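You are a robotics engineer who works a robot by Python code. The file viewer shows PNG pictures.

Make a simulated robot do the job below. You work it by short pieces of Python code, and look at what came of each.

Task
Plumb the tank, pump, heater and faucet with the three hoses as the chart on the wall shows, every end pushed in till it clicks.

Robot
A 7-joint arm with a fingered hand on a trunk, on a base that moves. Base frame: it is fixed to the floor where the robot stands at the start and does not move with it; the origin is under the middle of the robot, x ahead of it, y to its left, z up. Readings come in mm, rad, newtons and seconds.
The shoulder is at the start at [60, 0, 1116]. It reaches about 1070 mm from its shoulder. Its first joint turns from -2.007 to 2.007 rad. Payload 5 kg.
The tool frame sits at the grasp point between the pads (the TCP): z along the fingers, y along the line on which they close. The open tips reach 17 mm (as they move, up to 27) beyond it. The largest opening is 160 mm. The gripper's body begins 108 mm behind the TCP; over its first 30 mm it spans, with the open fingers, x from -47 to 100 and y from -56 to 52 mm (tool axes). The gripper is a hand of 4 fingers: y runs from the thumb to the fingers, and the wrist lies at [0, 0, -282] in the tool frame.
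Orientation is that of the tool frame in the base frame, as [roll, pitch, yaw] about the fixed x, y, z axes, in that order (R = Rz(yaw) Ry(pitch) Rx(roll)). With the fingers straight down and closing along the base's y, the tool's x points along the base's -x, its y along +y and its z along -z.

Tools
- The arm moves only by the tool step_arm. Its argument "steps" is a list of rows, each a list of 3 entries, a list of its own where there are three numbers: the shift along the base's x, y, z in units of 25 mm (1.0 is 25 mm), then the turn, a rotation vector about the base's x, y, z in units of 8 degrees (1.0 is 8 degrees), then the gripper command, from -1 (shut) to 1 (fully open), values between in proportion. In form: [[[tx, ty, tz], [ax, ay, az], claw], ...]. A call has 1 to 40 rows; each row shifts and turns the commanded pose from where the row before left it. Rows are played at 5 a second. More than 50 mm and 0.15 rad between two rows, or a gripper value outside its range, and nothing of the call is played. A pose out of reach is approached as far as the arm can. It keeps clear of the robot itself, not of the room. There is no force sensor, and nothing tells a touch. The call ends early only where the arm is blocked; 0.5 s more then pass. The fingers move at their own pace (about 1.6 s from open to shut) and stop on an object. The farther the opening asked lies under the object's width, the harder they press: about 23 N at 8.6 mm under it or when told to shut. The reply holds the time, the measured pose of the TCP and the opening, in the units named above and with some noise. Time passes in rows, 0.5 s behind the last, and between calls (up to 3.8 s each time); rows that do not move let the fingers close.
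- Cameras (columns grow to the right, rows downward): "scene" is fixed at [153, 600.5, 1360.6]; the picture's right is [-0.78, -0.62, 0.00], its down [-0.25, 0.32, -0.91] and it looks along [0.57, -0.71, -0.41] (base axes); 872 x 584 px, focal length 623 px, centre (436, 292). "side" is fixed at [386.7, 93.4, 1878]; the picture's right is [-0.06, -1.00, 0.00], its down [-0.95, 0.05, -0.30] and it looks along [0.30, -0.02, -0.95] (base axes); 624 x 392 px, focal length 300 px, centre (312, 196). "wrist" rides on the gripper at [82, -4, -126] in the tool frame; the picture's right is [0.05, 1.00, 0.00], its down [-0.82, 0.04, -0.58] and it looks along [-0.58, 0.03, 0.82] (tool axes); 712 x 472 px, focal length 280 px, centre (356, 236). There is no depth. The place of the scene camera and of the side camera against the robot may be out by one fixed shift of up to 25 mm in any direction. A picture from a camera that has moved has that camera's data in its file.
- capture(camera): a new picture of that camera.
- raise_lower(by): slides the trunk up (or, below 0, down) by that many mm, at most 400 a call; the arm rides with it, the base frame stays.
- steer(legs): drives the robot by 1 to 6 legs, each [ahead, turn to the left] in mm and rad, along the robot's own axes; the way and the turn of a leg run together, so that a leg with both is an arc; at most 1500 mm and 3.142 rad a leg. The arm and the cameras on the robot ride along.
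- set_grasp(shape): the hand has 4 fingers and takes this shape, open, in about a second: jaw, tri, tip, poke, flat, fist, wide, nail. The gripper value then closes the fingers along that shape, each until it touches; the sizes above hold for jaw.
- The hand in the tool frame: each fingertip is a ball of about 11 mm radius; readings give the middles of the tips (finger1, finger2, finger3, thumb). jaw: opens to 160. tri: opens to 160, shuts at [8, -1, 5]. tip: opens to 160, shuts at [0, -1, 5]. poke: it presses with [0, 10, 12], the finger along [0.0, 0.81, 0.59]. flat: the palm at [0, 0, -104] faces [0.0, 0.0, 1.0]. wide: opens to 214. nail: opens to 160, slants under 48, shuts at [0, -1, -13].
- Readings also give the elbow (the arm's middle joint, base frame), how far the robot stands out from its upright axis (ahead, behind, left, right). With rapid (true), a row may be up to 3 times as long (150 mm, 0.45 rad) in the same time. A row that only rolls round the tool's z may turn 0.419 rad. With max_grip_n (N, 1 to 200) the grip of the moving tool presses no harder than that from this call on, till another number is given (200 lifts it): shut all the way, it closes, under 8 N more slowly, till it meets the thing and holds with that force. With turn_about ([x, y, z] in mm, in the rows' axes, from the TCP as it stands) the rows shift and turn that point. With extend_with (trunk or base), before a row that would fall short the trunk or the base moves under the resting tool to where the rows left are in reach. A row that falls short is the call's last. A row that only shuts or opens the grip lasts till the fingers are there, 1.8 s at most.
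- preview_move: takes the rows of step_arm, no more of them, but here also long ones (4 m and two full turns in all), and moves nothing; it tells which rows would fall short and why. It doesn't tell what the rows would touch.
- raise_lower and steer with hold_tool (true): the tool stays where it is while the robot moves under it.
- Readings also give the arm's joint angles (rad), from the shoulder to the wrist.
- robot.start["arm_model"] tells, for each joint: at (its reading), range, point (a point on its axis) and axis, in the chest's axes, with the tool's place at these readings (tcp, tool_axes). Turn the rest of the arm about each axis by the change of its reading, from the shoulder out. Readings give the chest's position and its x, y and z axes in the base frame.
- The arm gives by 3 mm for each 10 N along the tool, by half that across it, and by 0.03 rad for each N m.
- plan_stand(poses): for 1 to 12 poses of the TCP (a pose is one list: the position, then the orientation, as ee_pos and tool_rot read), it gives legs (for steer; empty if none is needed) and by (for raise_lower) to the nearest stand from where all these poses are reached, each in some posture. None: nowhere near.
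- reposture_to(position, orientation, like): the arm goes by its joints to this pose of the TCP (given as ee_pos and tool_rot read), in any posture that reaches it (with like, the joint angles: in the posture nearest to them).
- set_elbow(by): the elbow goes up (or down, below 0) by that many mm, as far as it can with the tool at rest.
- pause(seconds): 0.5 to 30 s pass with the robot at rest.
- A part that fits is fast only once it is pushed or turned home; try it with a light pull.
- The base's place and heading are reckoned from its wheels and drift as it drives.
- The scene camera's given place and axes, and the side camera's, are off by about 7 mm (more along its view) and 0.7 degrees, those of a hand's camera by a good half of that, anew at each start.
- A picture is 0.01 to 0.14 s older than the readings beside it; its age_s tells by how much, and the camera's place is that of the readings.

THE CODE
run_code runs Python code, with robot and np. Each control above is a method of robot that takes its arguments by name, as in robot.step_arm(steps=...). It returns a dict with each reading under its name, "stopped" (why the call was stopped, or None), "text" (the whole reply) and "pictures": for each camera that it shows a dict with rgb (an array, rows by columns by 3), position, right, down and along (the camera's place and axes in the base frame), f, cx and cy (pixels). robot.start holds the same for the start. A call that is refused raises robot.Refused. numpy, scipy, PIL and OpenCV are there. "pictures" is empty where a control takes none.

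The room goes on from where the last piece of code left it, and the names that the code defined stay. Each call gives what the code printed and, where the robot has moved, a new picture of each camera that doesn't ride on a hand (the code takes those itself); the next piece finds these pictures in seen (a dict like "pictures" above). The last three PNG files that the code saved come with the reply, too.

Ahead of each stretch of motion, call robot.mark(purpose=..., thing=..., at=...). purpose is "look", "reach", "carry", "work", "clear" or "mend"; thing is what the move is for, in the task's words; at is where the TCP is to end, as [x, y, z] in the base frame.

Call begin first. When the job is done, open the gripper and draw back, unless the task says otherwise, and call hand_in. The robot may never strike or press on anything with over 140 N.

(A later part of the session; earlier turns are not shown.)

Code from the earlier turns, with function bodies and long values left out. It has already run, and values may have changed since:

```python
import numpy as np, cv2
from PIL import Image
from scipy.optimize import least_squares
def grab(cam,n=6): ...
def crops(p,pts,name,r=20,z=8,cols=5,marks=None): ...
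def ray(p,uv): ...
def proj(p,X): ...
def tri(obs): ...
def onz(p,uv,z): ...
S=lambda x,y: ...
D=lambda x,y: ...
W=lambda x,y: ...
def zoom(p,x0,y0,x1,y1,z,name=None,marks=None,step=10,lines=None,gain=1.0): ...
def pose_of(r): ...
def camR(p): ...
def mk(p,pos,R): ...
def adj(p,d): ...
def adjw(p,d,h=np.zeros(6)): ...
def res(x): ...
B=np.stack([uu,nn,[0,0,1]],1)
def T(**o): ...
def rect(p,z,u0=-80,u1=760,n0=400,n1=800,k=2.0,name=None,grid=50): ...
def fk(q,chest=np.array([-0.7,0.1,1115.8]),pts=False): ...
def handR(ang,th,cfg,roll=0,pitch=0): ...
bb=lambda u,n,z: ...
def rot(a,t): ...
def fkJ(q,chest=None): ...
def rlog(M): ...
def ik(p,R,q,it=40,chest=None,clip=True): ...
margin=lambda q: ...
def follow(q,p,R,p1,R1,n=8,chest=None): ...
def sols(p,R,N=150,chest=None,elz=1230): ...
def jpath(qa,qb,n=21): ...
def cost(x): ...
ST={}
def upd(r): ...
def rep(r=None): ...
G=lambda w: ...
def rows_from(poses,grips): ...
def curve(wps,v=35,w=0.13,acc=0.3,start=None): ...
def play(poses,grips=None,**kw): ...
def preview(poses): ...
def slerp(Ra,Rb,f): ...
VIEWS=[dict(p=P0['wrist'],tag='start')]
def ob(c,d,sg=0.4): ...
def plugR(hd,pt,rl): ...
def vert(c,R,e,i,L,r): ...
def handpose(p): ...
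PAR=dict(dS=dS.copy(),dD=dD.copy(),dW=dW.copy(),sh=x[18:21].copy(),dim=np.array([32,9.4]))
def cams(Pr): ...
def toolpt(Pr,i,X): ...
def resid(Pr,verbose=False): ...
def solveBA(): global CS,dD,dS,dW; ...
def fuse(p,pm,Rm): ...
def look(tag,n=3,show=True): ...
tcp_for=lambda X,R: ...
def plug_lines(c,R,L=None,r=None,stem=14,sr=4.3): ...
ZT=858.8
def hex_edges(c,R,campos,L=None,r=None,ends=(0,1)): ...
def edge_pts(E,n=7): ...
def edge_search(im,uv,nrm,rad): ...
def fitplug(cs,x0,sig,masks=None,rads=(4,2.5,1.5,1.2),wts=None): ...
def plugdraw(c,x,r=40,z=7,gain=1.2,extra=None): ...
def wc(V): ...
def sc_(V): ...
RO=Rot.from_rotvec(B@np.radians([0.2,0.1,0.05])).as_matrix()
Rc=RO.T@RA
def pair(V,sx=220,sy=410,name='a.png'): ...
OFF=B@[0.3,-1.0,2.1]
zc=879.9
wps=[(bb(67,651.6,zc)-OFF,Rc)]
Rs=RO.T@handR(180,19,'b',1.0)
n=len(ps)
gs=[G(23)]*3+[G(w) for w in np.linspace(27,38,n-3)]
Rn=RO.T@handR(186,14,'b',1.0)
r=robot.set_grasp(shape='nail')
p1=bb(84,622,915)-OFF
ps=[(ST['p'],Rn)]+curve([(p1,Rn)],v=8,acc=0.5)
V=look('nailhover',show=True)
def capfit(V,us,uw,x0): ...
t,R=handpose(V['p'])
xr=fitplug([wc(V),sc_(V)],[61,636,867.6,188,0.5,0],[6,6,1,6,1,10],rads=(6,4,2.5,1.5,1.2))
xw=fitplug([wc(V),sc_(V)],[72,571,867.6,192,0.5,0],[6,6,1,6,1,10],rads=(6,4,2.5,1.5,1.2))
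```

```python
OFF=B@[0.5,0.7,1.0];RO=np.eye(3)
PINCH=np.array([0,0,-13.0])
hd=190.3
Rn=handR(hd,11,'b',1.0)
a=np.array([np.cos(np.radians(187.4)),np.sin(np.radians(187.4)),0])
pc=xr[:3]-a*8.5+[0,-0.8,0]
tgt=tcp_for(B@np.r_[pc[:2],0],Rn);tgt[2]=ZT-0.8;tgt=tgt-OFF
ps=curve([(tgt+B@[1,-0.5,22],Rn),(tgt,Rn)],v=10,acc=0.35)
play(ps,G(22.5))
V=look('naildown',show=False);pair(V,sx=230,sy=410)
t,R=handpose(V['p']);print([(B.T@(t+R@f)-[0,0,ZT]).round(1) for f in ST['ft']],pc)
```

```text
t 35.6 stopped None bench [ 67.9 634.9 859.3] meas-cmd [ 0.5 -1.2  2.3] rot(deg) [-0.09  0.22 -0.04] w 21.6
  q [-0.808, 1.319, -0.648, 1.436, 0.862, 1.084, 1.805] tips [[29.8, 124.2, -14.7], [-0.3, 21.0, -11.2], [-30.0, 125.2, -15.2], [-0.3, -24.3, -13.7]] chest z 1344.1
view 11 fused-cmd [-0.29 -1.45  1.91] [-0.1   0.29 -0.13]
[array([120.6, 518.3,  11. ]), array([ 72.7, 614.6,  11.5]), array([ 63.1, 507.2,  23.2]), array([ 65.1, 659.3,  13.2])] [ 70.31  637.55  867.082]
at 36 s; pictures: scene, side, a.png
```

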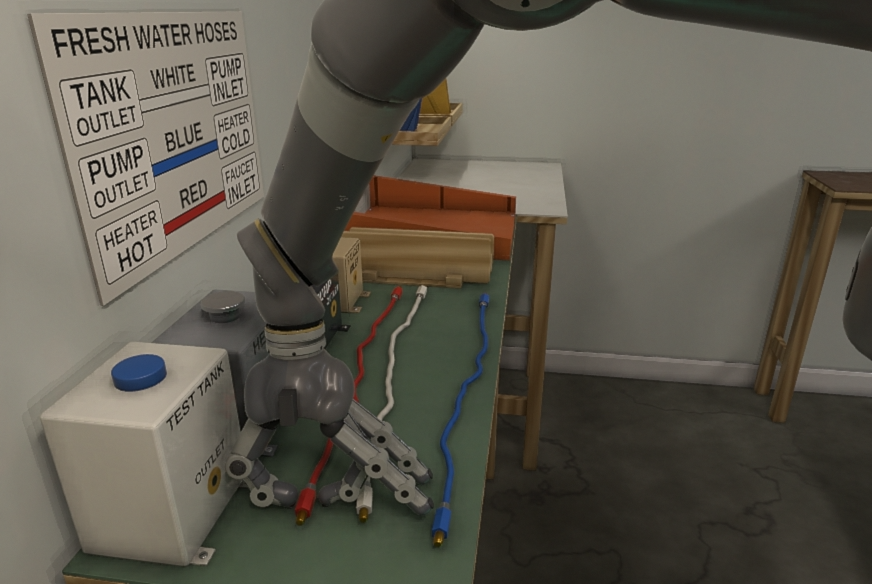

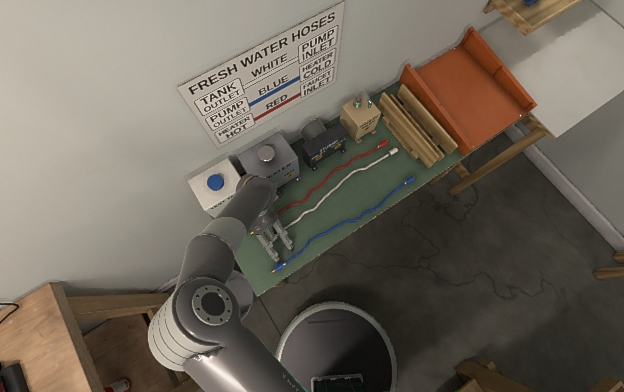

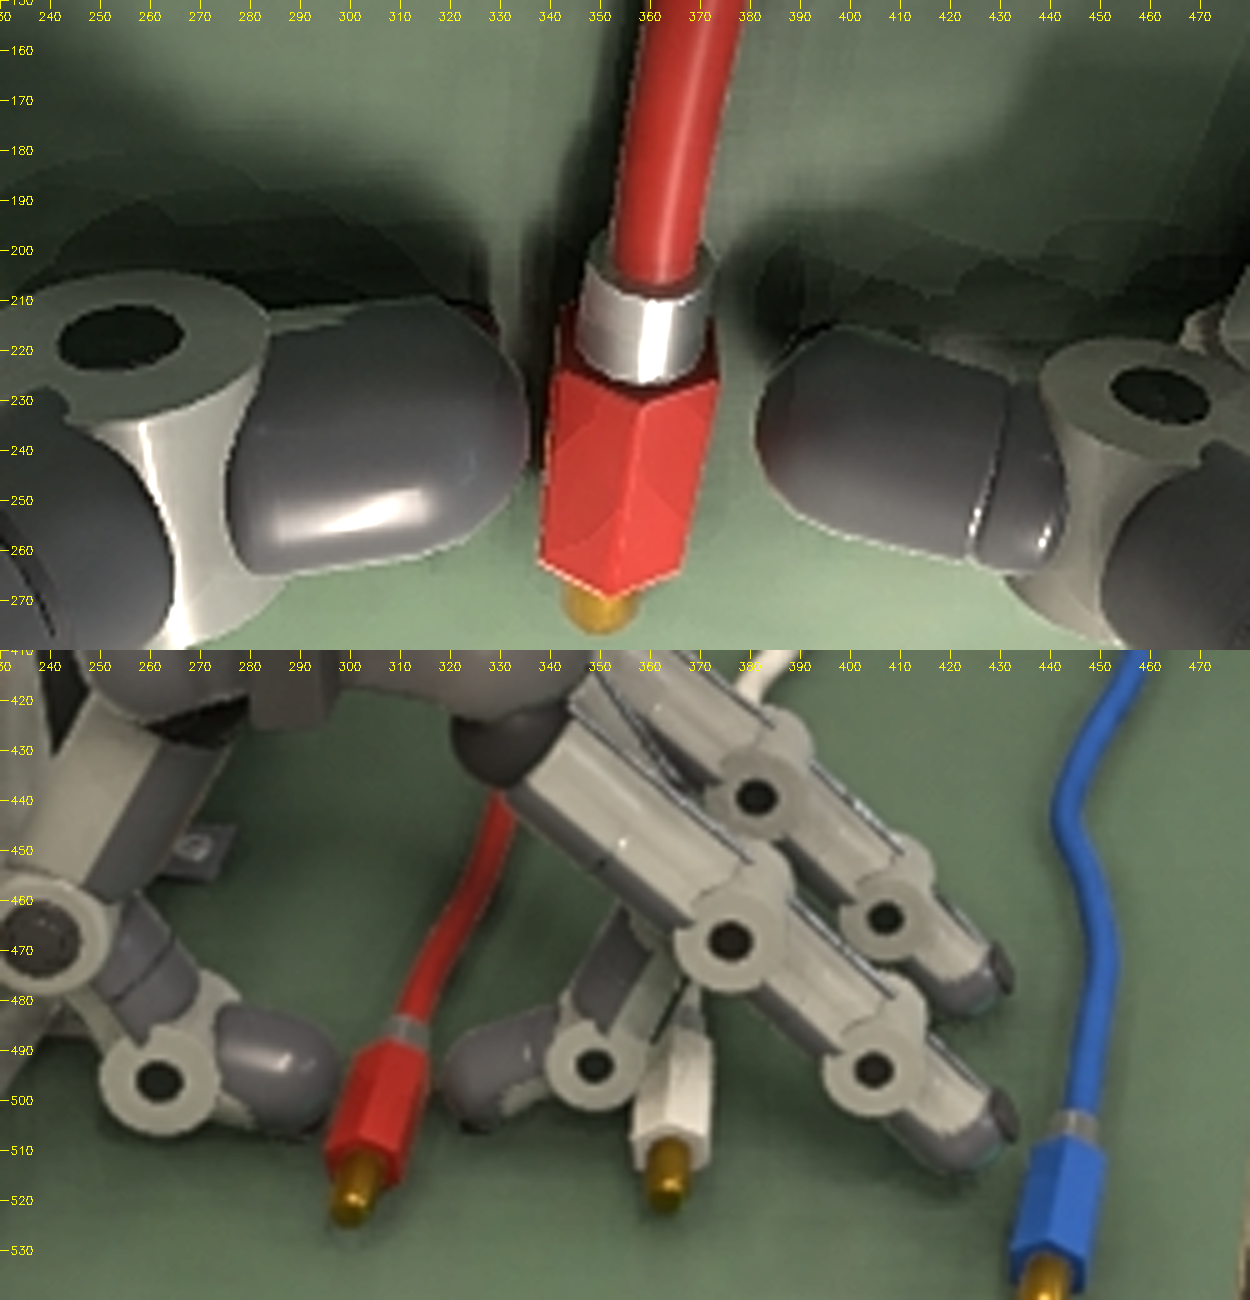

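```python
p1=ST['p']+B@[0.3,0.3,-0.6]
play([(p1,Rn),(p1,Rn)],[-1,-1],max_grip_n=5)
V=look('nailgrip',show=False);pair(V,sx=230,sy=410,name='a.png')
t,R=handpose(V['p']);print([(B.T@(t+R@f)-[0,0,ZT]).round(1) for f in ST['ft']])
play([(p1+B@[0,0,8],Rn),(p1+B@[0,-0.5,16],Rn),(p1+B@[0,-1,22],Rn)],-1)
V=look('naillift',show=False);pair(V,sx=230,sy=410,name='b.png')
```

```text
t 36.5 stopped None bench [ 67.6 634.4 858.7] meas-cmd [-0.1 -2.1  2.3] rot(deg) [-0.13  0.15 -0.15] w 14.3
  q [-0.81, 1.321, -0.649, 1.435, 0.86, 1.084, 1.806] tips [[30.1, 123.0, -13.0], [0.0, 16.7, -12.0], [-30.1, 120.8, -10.1], [0.5, -21.0, -14.0]] chest z 1344.0
view 12 fused-cmd [-0.47 -2.16  1.93] [-0.16  0.2  -0.19]
[array([120.4, 519. ,   8.8]), array([ 72.4, 618.5,  11.6]), array([ 61.3, 510.9,  17.7]), array([ 66.7, 655.8,  12.7])]
t 37.6 stopped None bench [ 68.1 635.8 880.2] meas-cmd [0.4 0.3 1.8] rot(deg) [ 0.13  0.32 -0.15] w 9.3
  q [-0.819, 1.278, -0.66, 1.468, 0.84, 1.1, 1.803] tips [[30.5, 107.0, -1.9], [0.0, 15.0, -12.0], [-30.5, 107.6, -1.6], [0.1, -17.8, -14.2]] chest z 1344.0
view 13 fused-cmd [-0.2  -0.39  1.28] [-0.01  0.34 -0.13]
at 38 s; pictures: scene, side, a.png, b.png
```

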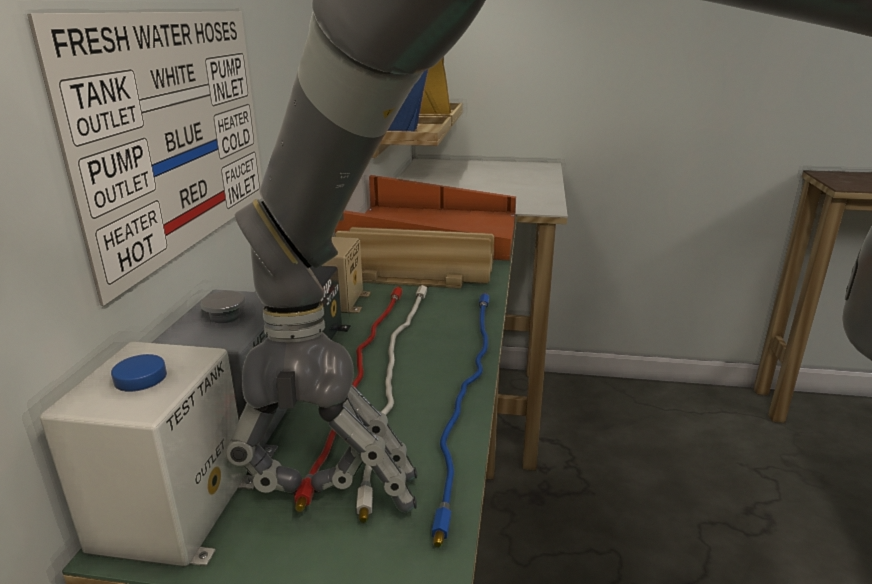

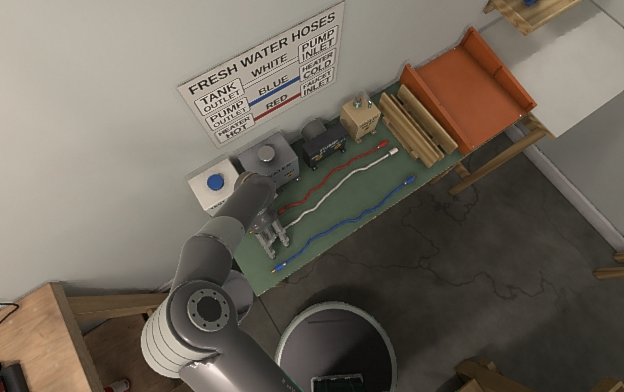

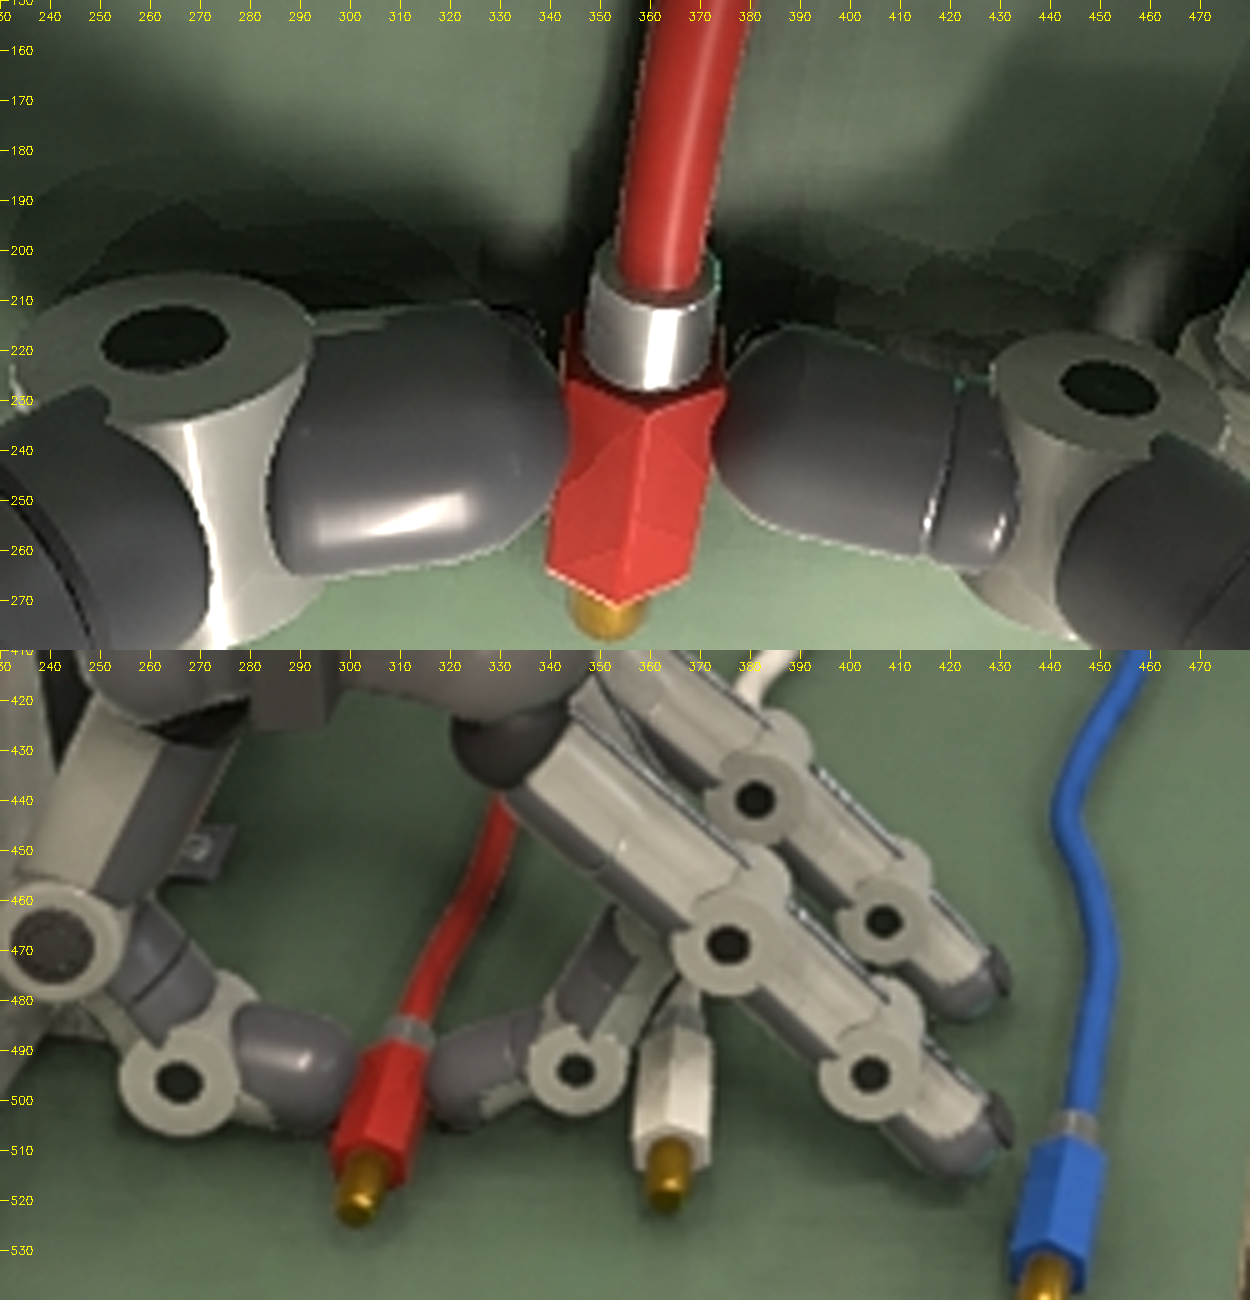

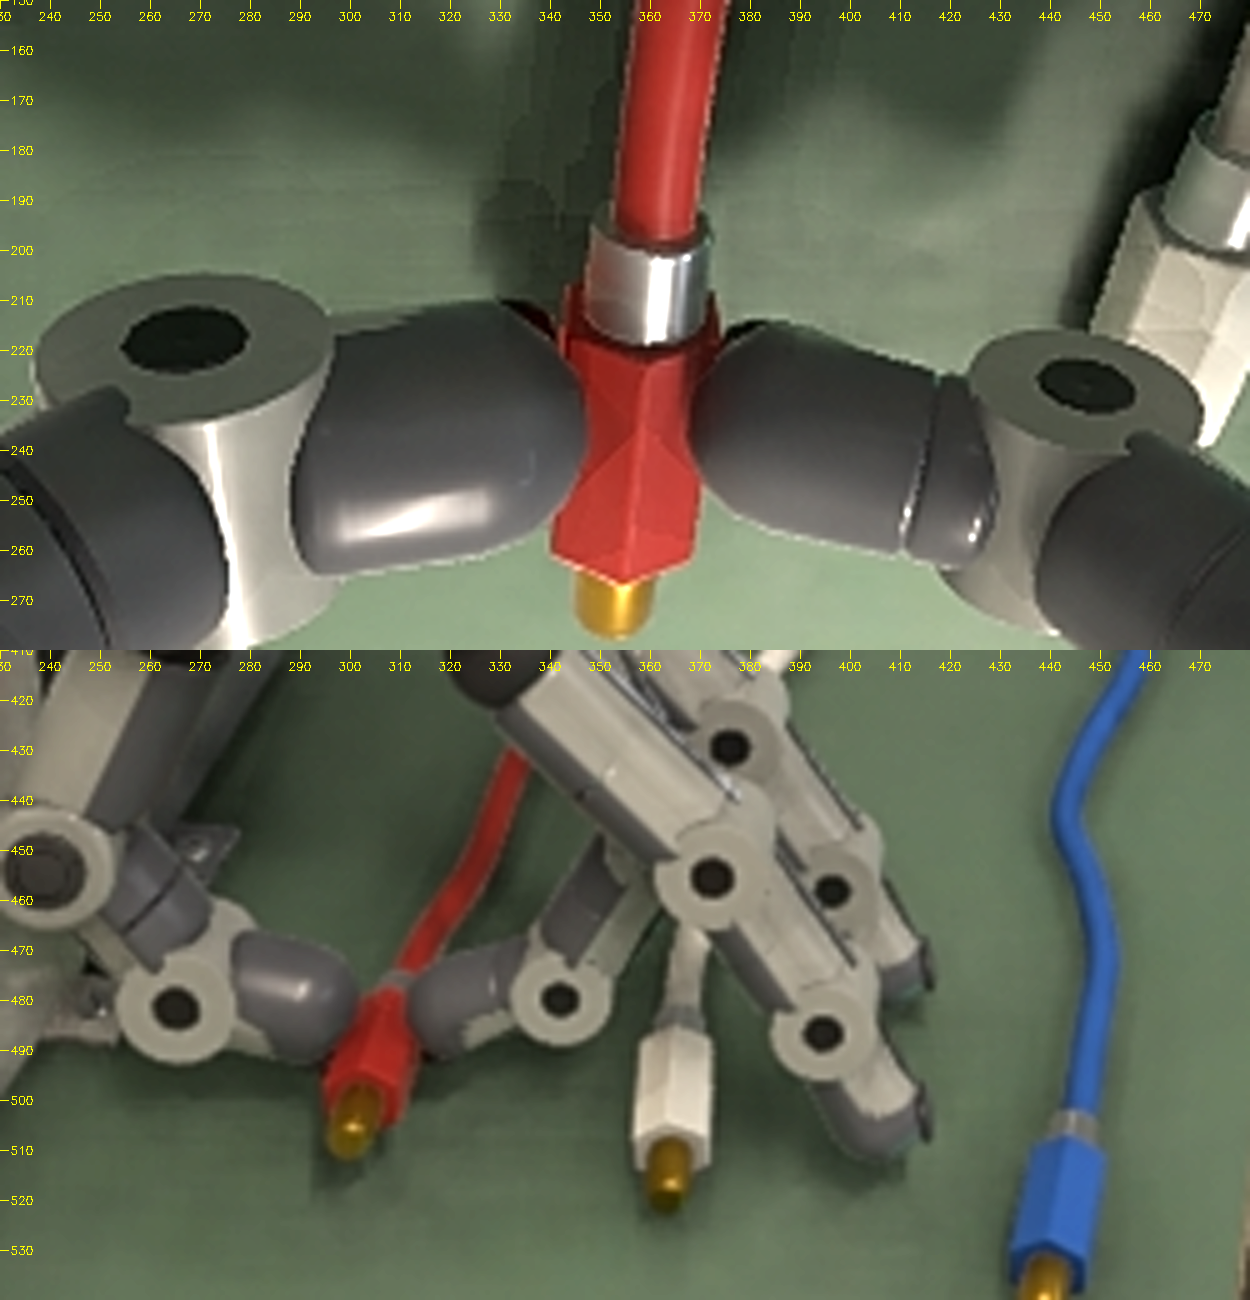

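```python
def hand_mask(V,cam):
    t,R=handpose(V['p']);tips=[t+R@V['ft'][1],t+R@V['ft'][3]];rs=[11.8,13.8]
    def m(uv,X):
        ok=np.ones(len(uv),bool)
        for c_,r_ in zip(tips,rs):
            d=(c_-cam['position'])@cam['along'];ok&=np.linalg.norm(uv-proj(cam,c_),axis=1)>r_*cam['f']/d*1.03
        return ok
    return m
def inhand(V,x):
    t,R=handpose(V['p']);c=R.T@(B@x[:3]-t);Rp=R.T@plugR(*np.radians(x[3:]));a=Rp[:,0]
    print('in hand: centre',c.round(1),'tilt',np.degrees(np.arctan2(a[2],abs(a[0]))).round(1),'side',np.degrees(np.arcsin(a[1])).round(1));return c,Rp
x12=fitplug([wc(VIEWS[12]),sc_(VIEWS[12])],[61.9,637,867.6,187,0,0],[3,3,1,4,1,6],masks=[hand_mask(VIEWS[12],wc(VIEWS[12])),hand_mask(VIEWS[12],sc_(VIEWS[12]))]);inhand(VIEWS[12],x12)
x13=fitplug([wc(V),sc_(V)],[62.5,637.5,885,187,8,0],[4,4,4,4,8,6],masks=[hand_mask(V,wc(V)),hand_mask(V,sc_(V))]);inhand(V,x13)
Image.fromarray(np.vstack([np.hstack([plugdraw(wc(V_),x_,r=48),plugdraw(sc_(V_),x_,r=24,z=14)]) for V_,x_ in((VIEWS[12],x12),(V,x13))])).save('a.png')
```

```text
plug [ 62.01 635.22 867.43 187.74  -0.2   -0.41] sd [0.15 0.07 0.12 0.28 0.34 0.61] rms 0.4 98
in hand: centre [-6.7 -1.6 -8. ] tilt 11.4 side -2.4
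plug [ 59.94 635.14 882.73 188.93  13.31   0.39] sd [0.25 0.11 0.19 0.46 0.58 0.9 ] rms 0.47 87
in hand: centre [-7.9 -1.3 -1.5] tilt -2.0 side -1.0
at 38 s; pictures: a.png
```

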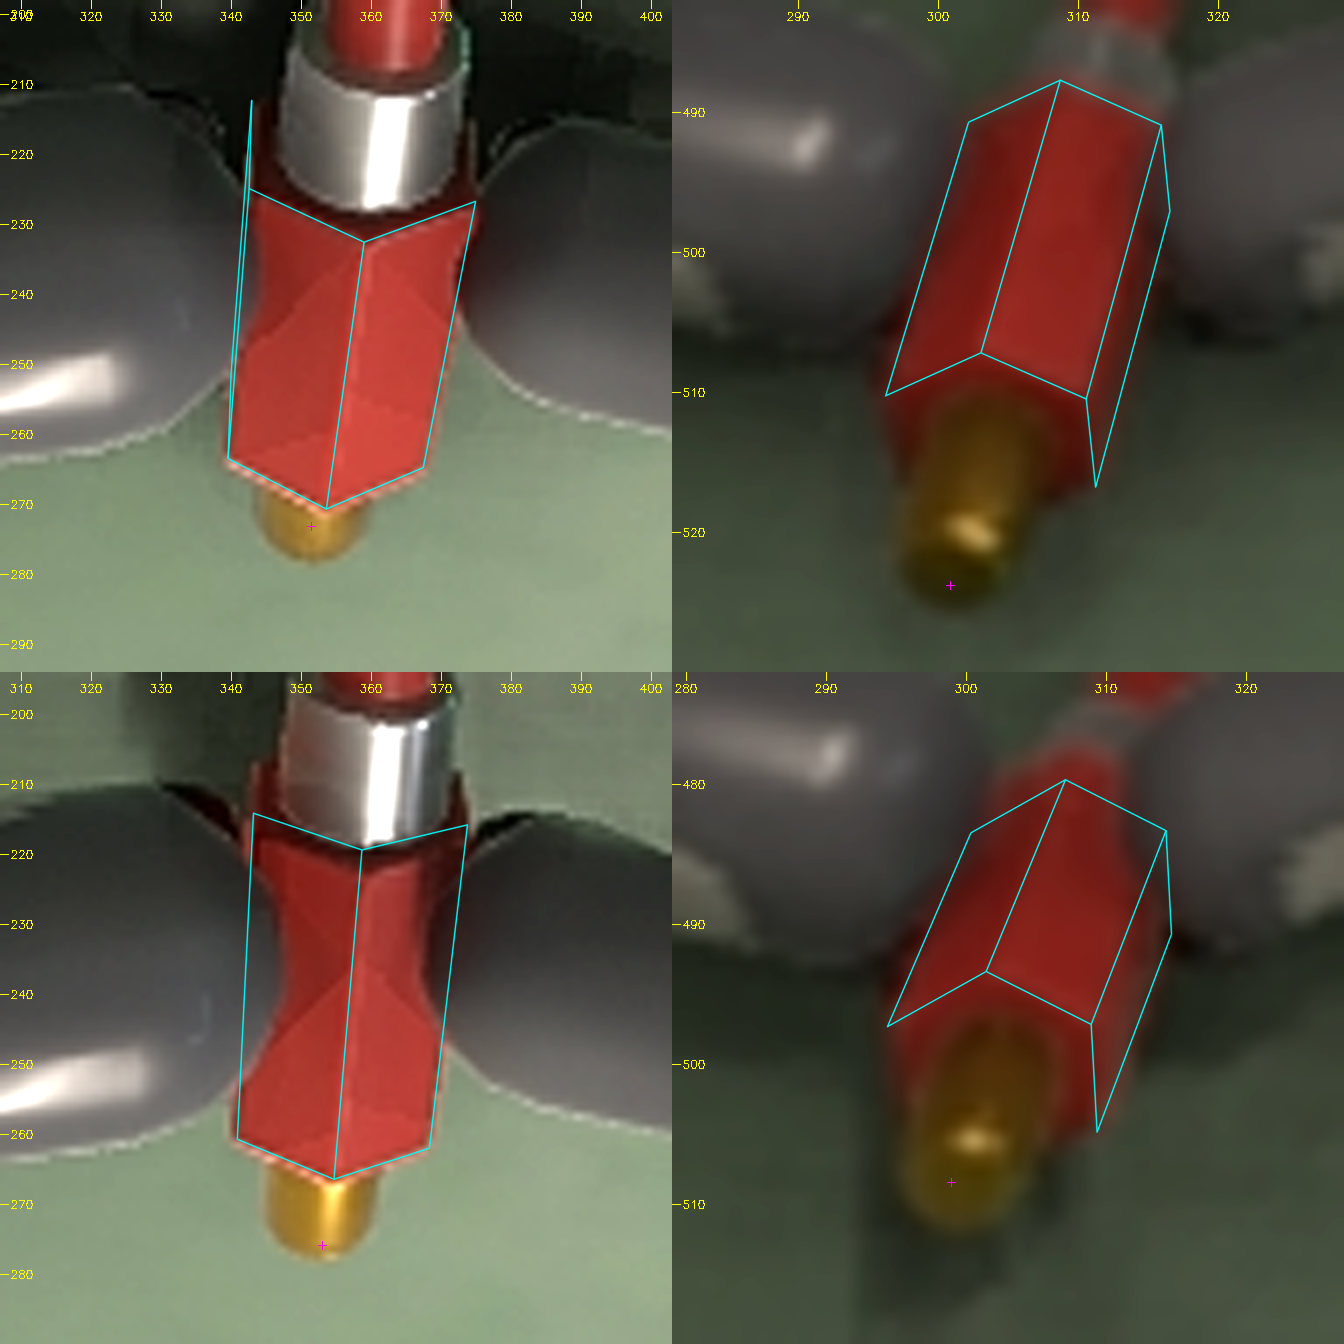

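```python
pdn=ST['p']+B@[0,0.5,-14.5]
play([(ST['p']+B@[0,0.3,-8],Rn),(pdn,Rn),(pdn,Rn)],[-1,-1,G(21)])
V=look('setdown',show=False)
xr=fitplug([wc(V),sc_(V)],[60.5,635.5,867.4,188,0,0],[4,4,1,4,1,6],masks=[hand_mask(V,wc(V)),hand_mask(V,sc_(V))])
Image.fromarray(np.hstack([plugdraw(wc(V),xr,r=48),plugdraw(sc_(V),xr,r=24,z=14)])).save('a.png')
```

```text
t 39.4 stopped None bench [ 67.1 636.  866.8] meas-cmd [-0.6 -0.   2.9] rot(deg) [-0.46  0.1  -0.08] w 19.0
  q [-0.813, 1.307, -0.654, 1.438, 0.841, 1.098, 1.817] tips [[30.1, 111.4, -3.7], [-0.3, 19.6, -11.5], [-30.3, 110.0, -4.4], [0.5, -23.0, -13.4]] chest z 1344.0
view 14 fused-cmd [-0.25 -1.02  2.68] [-0.48  0.08 -0.13]
plug [ 60.57 636.76 867.35 186.59  -0.27  -0.41] sd [0.13 0.06 0.11 0.31 0.34 0.59] rms 0.48 132
at 39 s; pictures: scene, side, a.png
```

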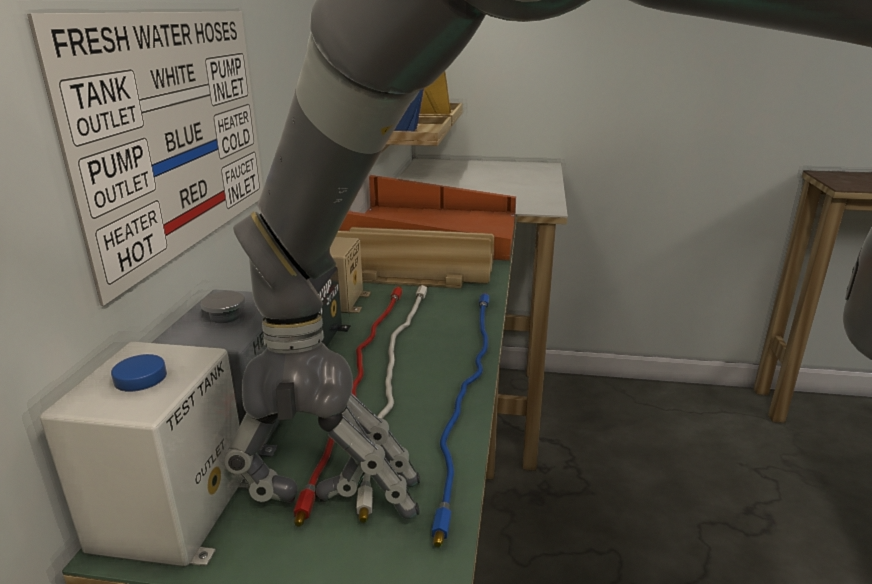

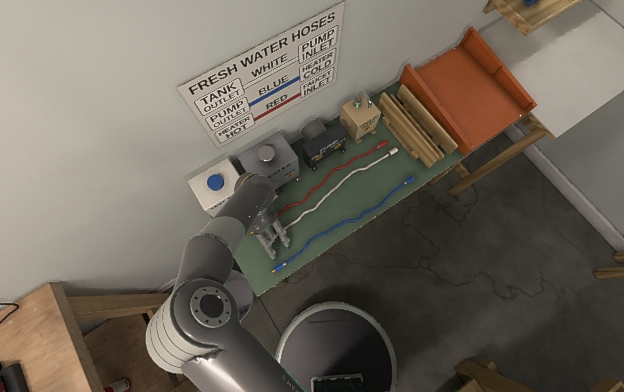

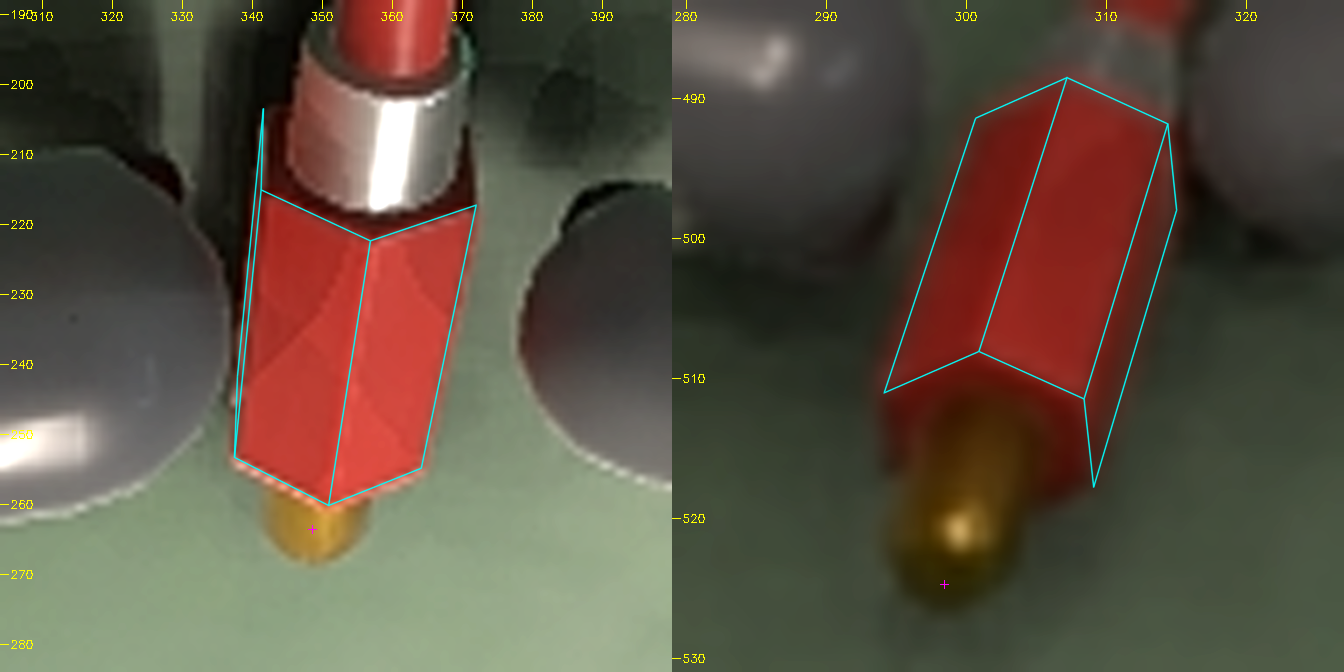

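```python
OFF=B@[-0.2,-0.8,1.6]
Rn=handR(188.5,9,'b',0.9)
a=np.array([np.cos(np.radians(xr[3])),np.sin(np.radians(xr[3])),0])
pc=xr[:3]-a*(14.7+7.0)+[0,-0.3,0]
tgt=tcp_for(B@np.r_[pc[:2],0],Rn);tgt[2]=ZT-0.6;tgt=tgt-OFF
ps=curve([(tgt+B@[-3,0,6],Rn),(tgt,Rn)],v=4,acc=0.5)
play(ps,G(21))
play([(tgt,Rn)]*3,-1,max_grip_n=5)
V=look('collar',show=False);pair(V,sx=230,sy=410,name='a.png')
t,R=handpose(V['p']);print([(B.T@(t+R@f)-[0,0,ZT]).round(1) for f in ST['ft']],pc)
play([(tgt+B@[0,0,8],Rn),(tgt+B@[0,-0.5,16],Rn),(tgt+B@[0,-1,24],Rn),(tgt+B@[0,-2,28],Rn)],-1)
V=look('collarlift',show=False);pair(V,sx=230,sy=410,name='b.png')
```

```text
t 41.1 stopped None bench [ 78.6 638.1 863.2] meas-cmd [-1.7 -1.1  6.6] rot(deg) [-1.09 -0.62 -0.24] w 19.3
  q [-0.831, 1.332, -0.684, 1.422, 0.838, 1.082, 1.876] tips [[29.8, 112.4, -4.5], [-0.3, 19.6, -11.5], [-30.3, 110.0, -4.4], [0.5, -23.0, -13.4]] chest z 1343.9
t 42.4 stopped None bench [ 81.2 637.2 859.1] meas-cmd [ 0.9 -2.1  2.5] rot(deg) [-0.57 -0.26  0.13] w 9.0
  q [-0.82, 1.328, -0.672, 1.433, 0.855, 1.065, 1.852] tips [[29.9, 120.3, -11.2], [0.0, 12.8, -13.6], [-30.0, 112.5, -4.8], [0.1, -18.5, -14.8]] chest z 1343.4
view 15 fused-cmd [ 0.74 -3.14  2.58] [-0.63 -0.29  0.2 ]
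[array([130.1, 522.1,  10.2]), array([ 85. , 624.1,  14.2]), array([ 69.5, 520.8,  12.8]), array([ 80.6, 655.1,  14.5])] [ 82.125 638.954 867.354]
t 43.7 stopped None bench [ 78.6 637.9 885.7] meas-cmd [-1.7  0.6  1.1] rot(deg) [-0.09 -0.02  0.28] w 6.2
  q [-0.841, 1.278, -0.698, 1.48, 0.853, 1.087, 1.826] tips [[30.0, 105.2, 0.6], [0.2, 12.1, -11.6], [-30.5, 98.8, 1.8], [0.1, -17.0, -14.2]] chest z 1345.9
view 16 fused-cmd [-1.07 -0.2   1.18] [-0.04 -0.01  0.25]
at 44 s; pictures: scene, side, a.png, b.png
```

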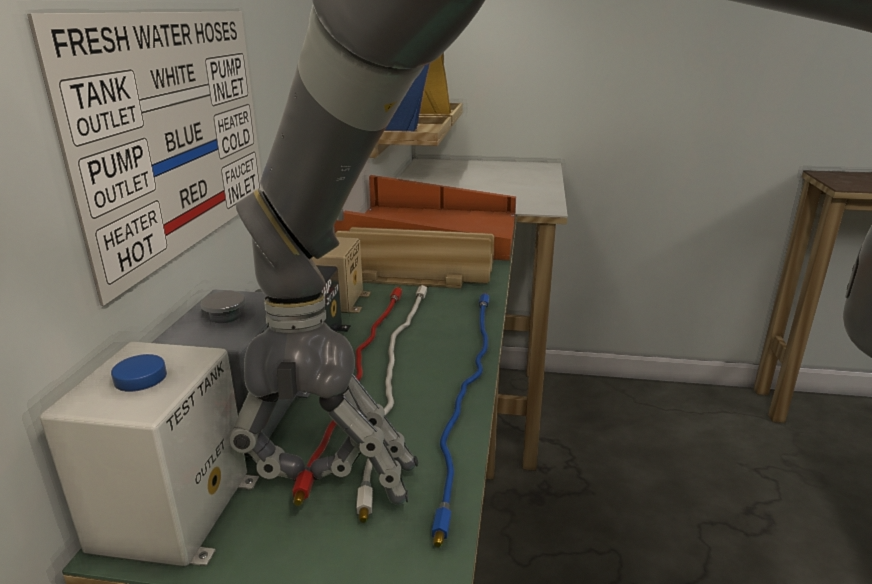

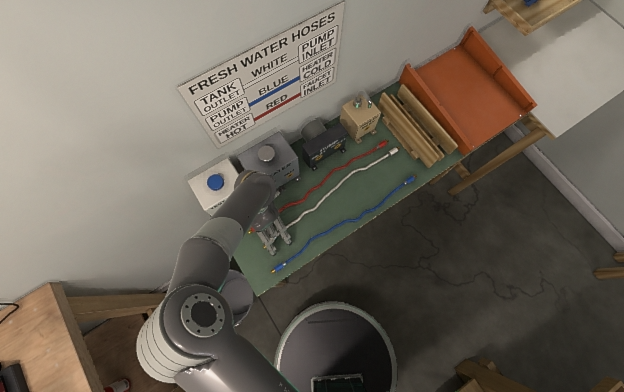

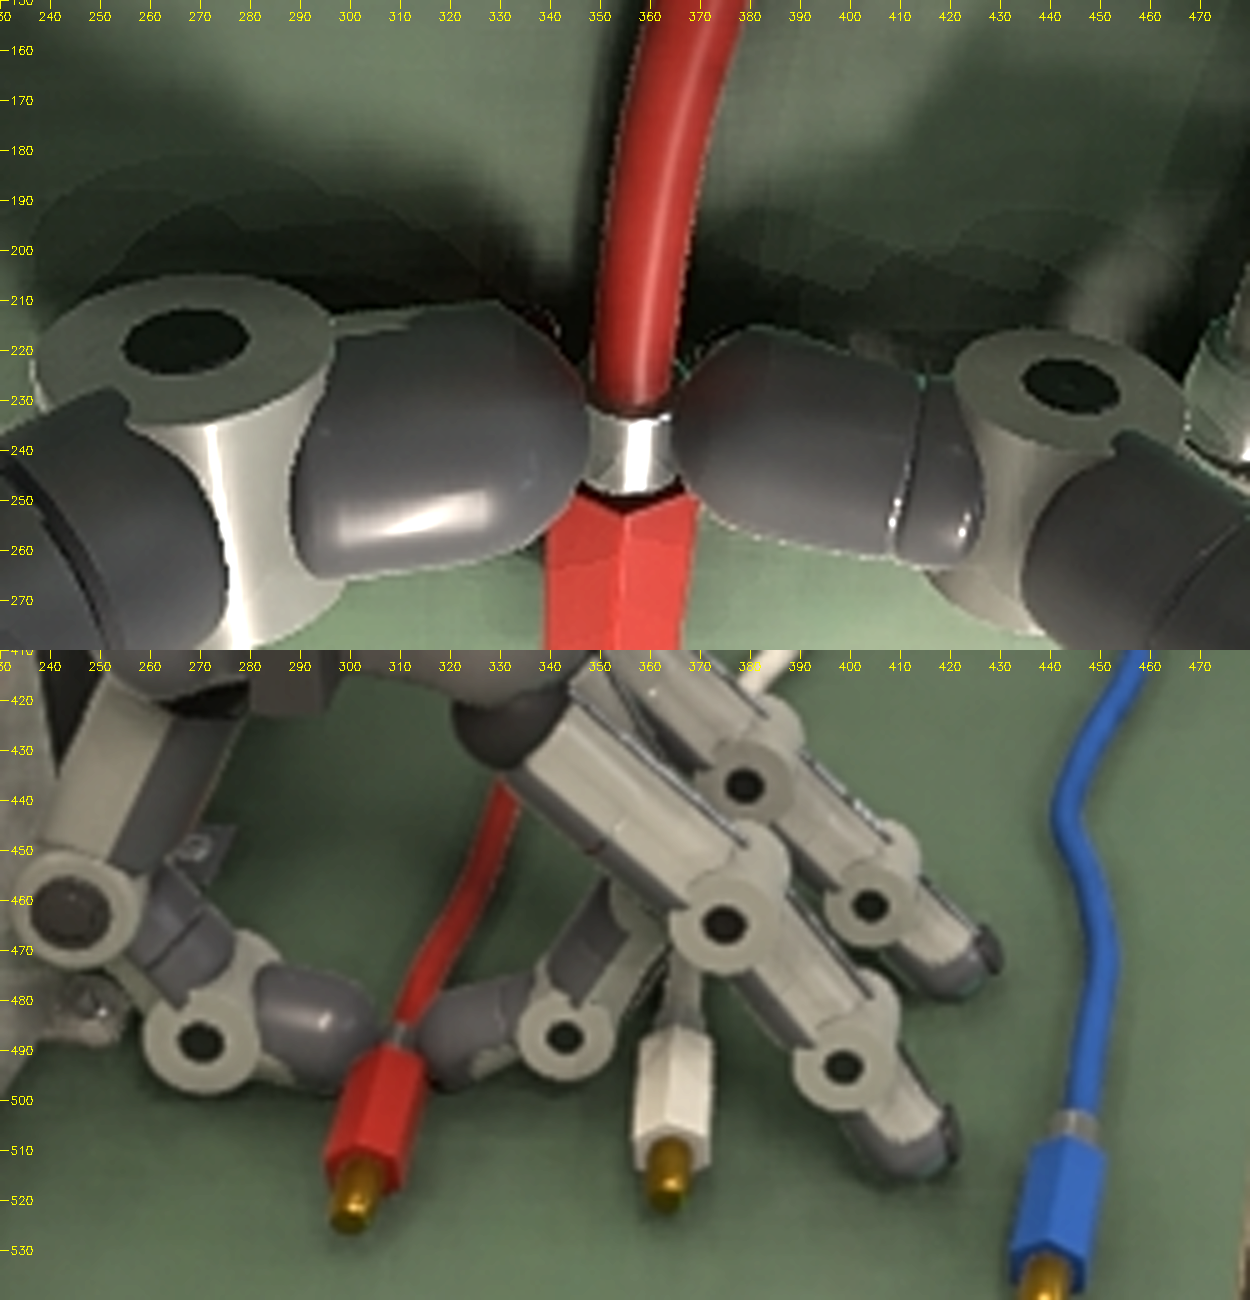

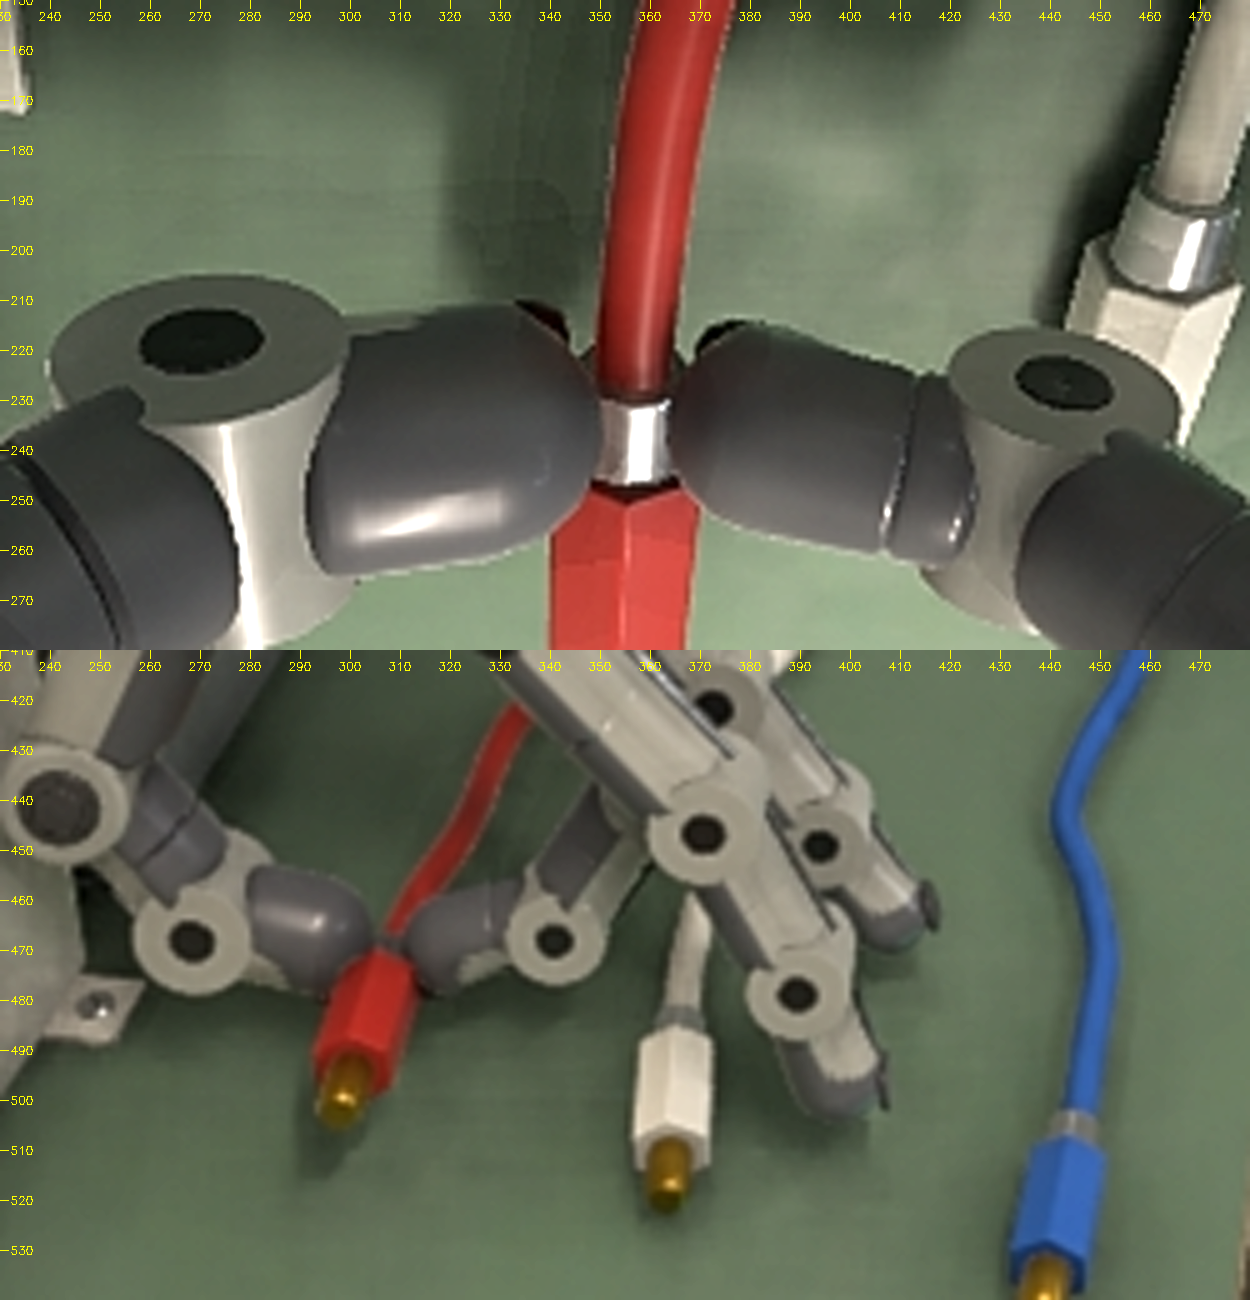

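```python
def fit_held(V,c_t,R_t,sig=(3,3,3,6,8,8),rads=(4,2.5,1.5,1.2),scene=True,name='a.png'):
    t,R=handpose(V['p']);Rp=B.T@R@R_t;a=Rp[:,0]
    hd=np.arctan2(a[1],a[0]);pt=np.arcsin(a[2]);M=(B.T@plugR(hd,pt,0)).T@Rp;rl=np.arctan2(M[2,1],M[1,1])
    x0=np.r_[B.T@(t+R@c_t),np.degrees([hd,pt,rl])]
    cs=[wc(V)]+([sc_(V)] if scene else [])
    x=fitplug(cs,x0,sig,masks=[hand_mask(V,c) for c in cs],rads=rads)
    Image.fromarray(np.hstack([plugdraw(wc(V),x,r=48),plugdraw(sc_(V),x,r=24,z=14)])).save(name)
    return x,*inhand(V,x)
x15=fitplug([wc(VIEWS[15]),sc_(VIEWS[15])],xr,[3,3,1,4,1,6],masks=[hand_mask(VIEWS[15],wc(VIEWS[15])),hand_mask(VIEWS[15],sc_(VIEWS[15]))]);cH,RH=inhand(VIEWS[15],x15)
xh,cH,RH=fit_held(V,cH,RH)
```

```text
plug [ 59.99 635.65 867.83 188.45  -0.41  -0.82] sd [0.19 0.07 0.14 0.36 0.43 0.69] rms 0.54 123
in hand: centre [-22.   -2.5  -5.4] tilt 9.2 side -0.3
plug [  58.89  635.59  895.07 -171.44    4.48    3.03] sd [0.21 0.1  0.16 0.43 0.52 0.87] rms 0.48 101
in hand: centre [-21.6  -1.5  -6. ] tilt 4.5 side -0.1
at 44 s; pictures: a.png
```

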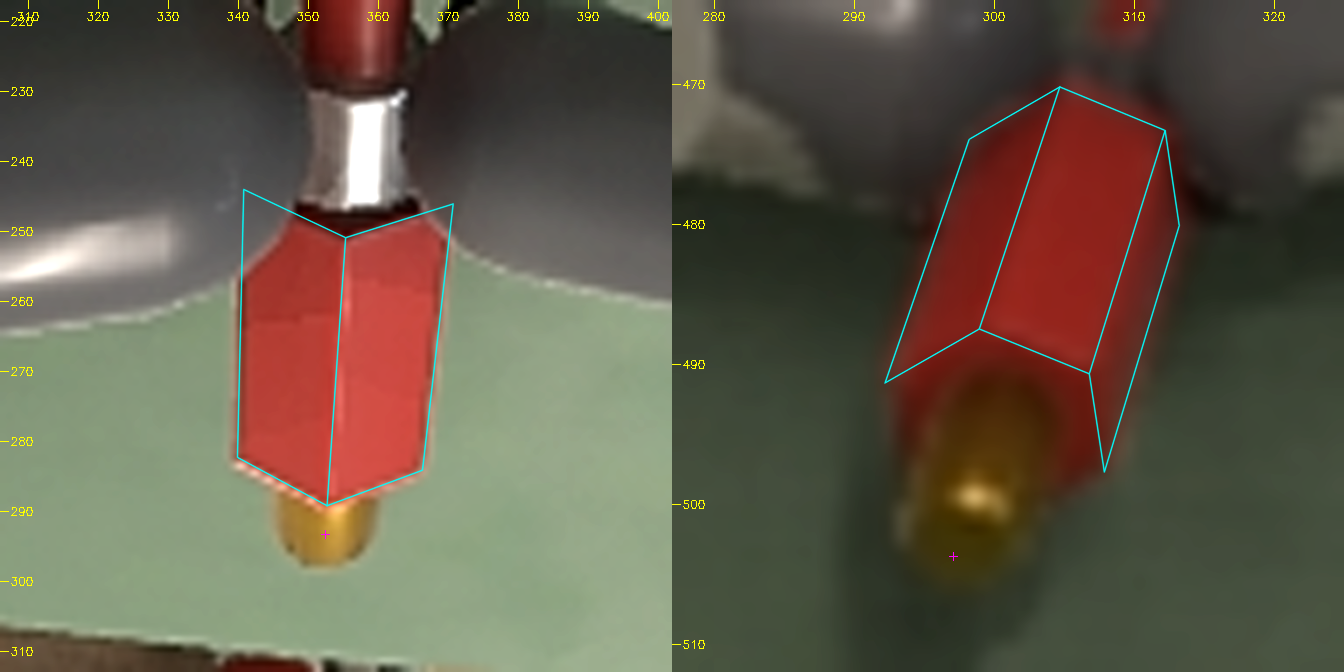

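```python
robot.mark(purpose='carry',thing='red hose, heater end to heater HOT',at=bb(252,686,902).round().tolist())
HOT=B.T@PAR['hot'];print(HOT)
Rp_=handR(90,5,'b',0.5)
ps=curve([(bb(110,622,925),handR(165,8,'b',1)),(bb(190,612,930),handR(120,6,'b',1)),(bb(251,640,903),Rp_)],v=20,w=0.1,acc=0.3)
print(len(ps));play(ps,-1)
V=look('hotpre')
xh,cH,RH=fit_held(V,cH,RH,sig=(4,4,4,12,12,15),rads=(7,4,2.5,1.5,1.2))
```

```text
[251.853 722.758 909.817]
20
t 48.3 stopped None bench [246.9 636.7 907.8] meas-cmd [-4.1 -3.3  4.8] rot(deg) [ 0.1  -0.12  2.4 ] w 5.1
  q [-0.939, 1.822, -1.456, 1.511, 1.386, 1.7, 3.014] tips [[30.5, 101.2, 1.3], [0.2, 10.1, -12.1], [-30.5, 98.8, 1.8], [0.1, -17.0, -14.2]] chest z 1347.2
view 17 fused-cmd [-4.07 -3.59  4.3 ] [ 0.13 -0.11  2.41]
plug [246.98 657.63 918.59  95.8    7.09   1.64] sd [0.13 0.26 0.25 0.69 1.54 1.5 ] rms 0.54 91
in hand: centre [-22.1  -0.9  -9.4] tilt -1.9 side 3.4
at 48 s; pictures: scene, side, w.png, a.png
```

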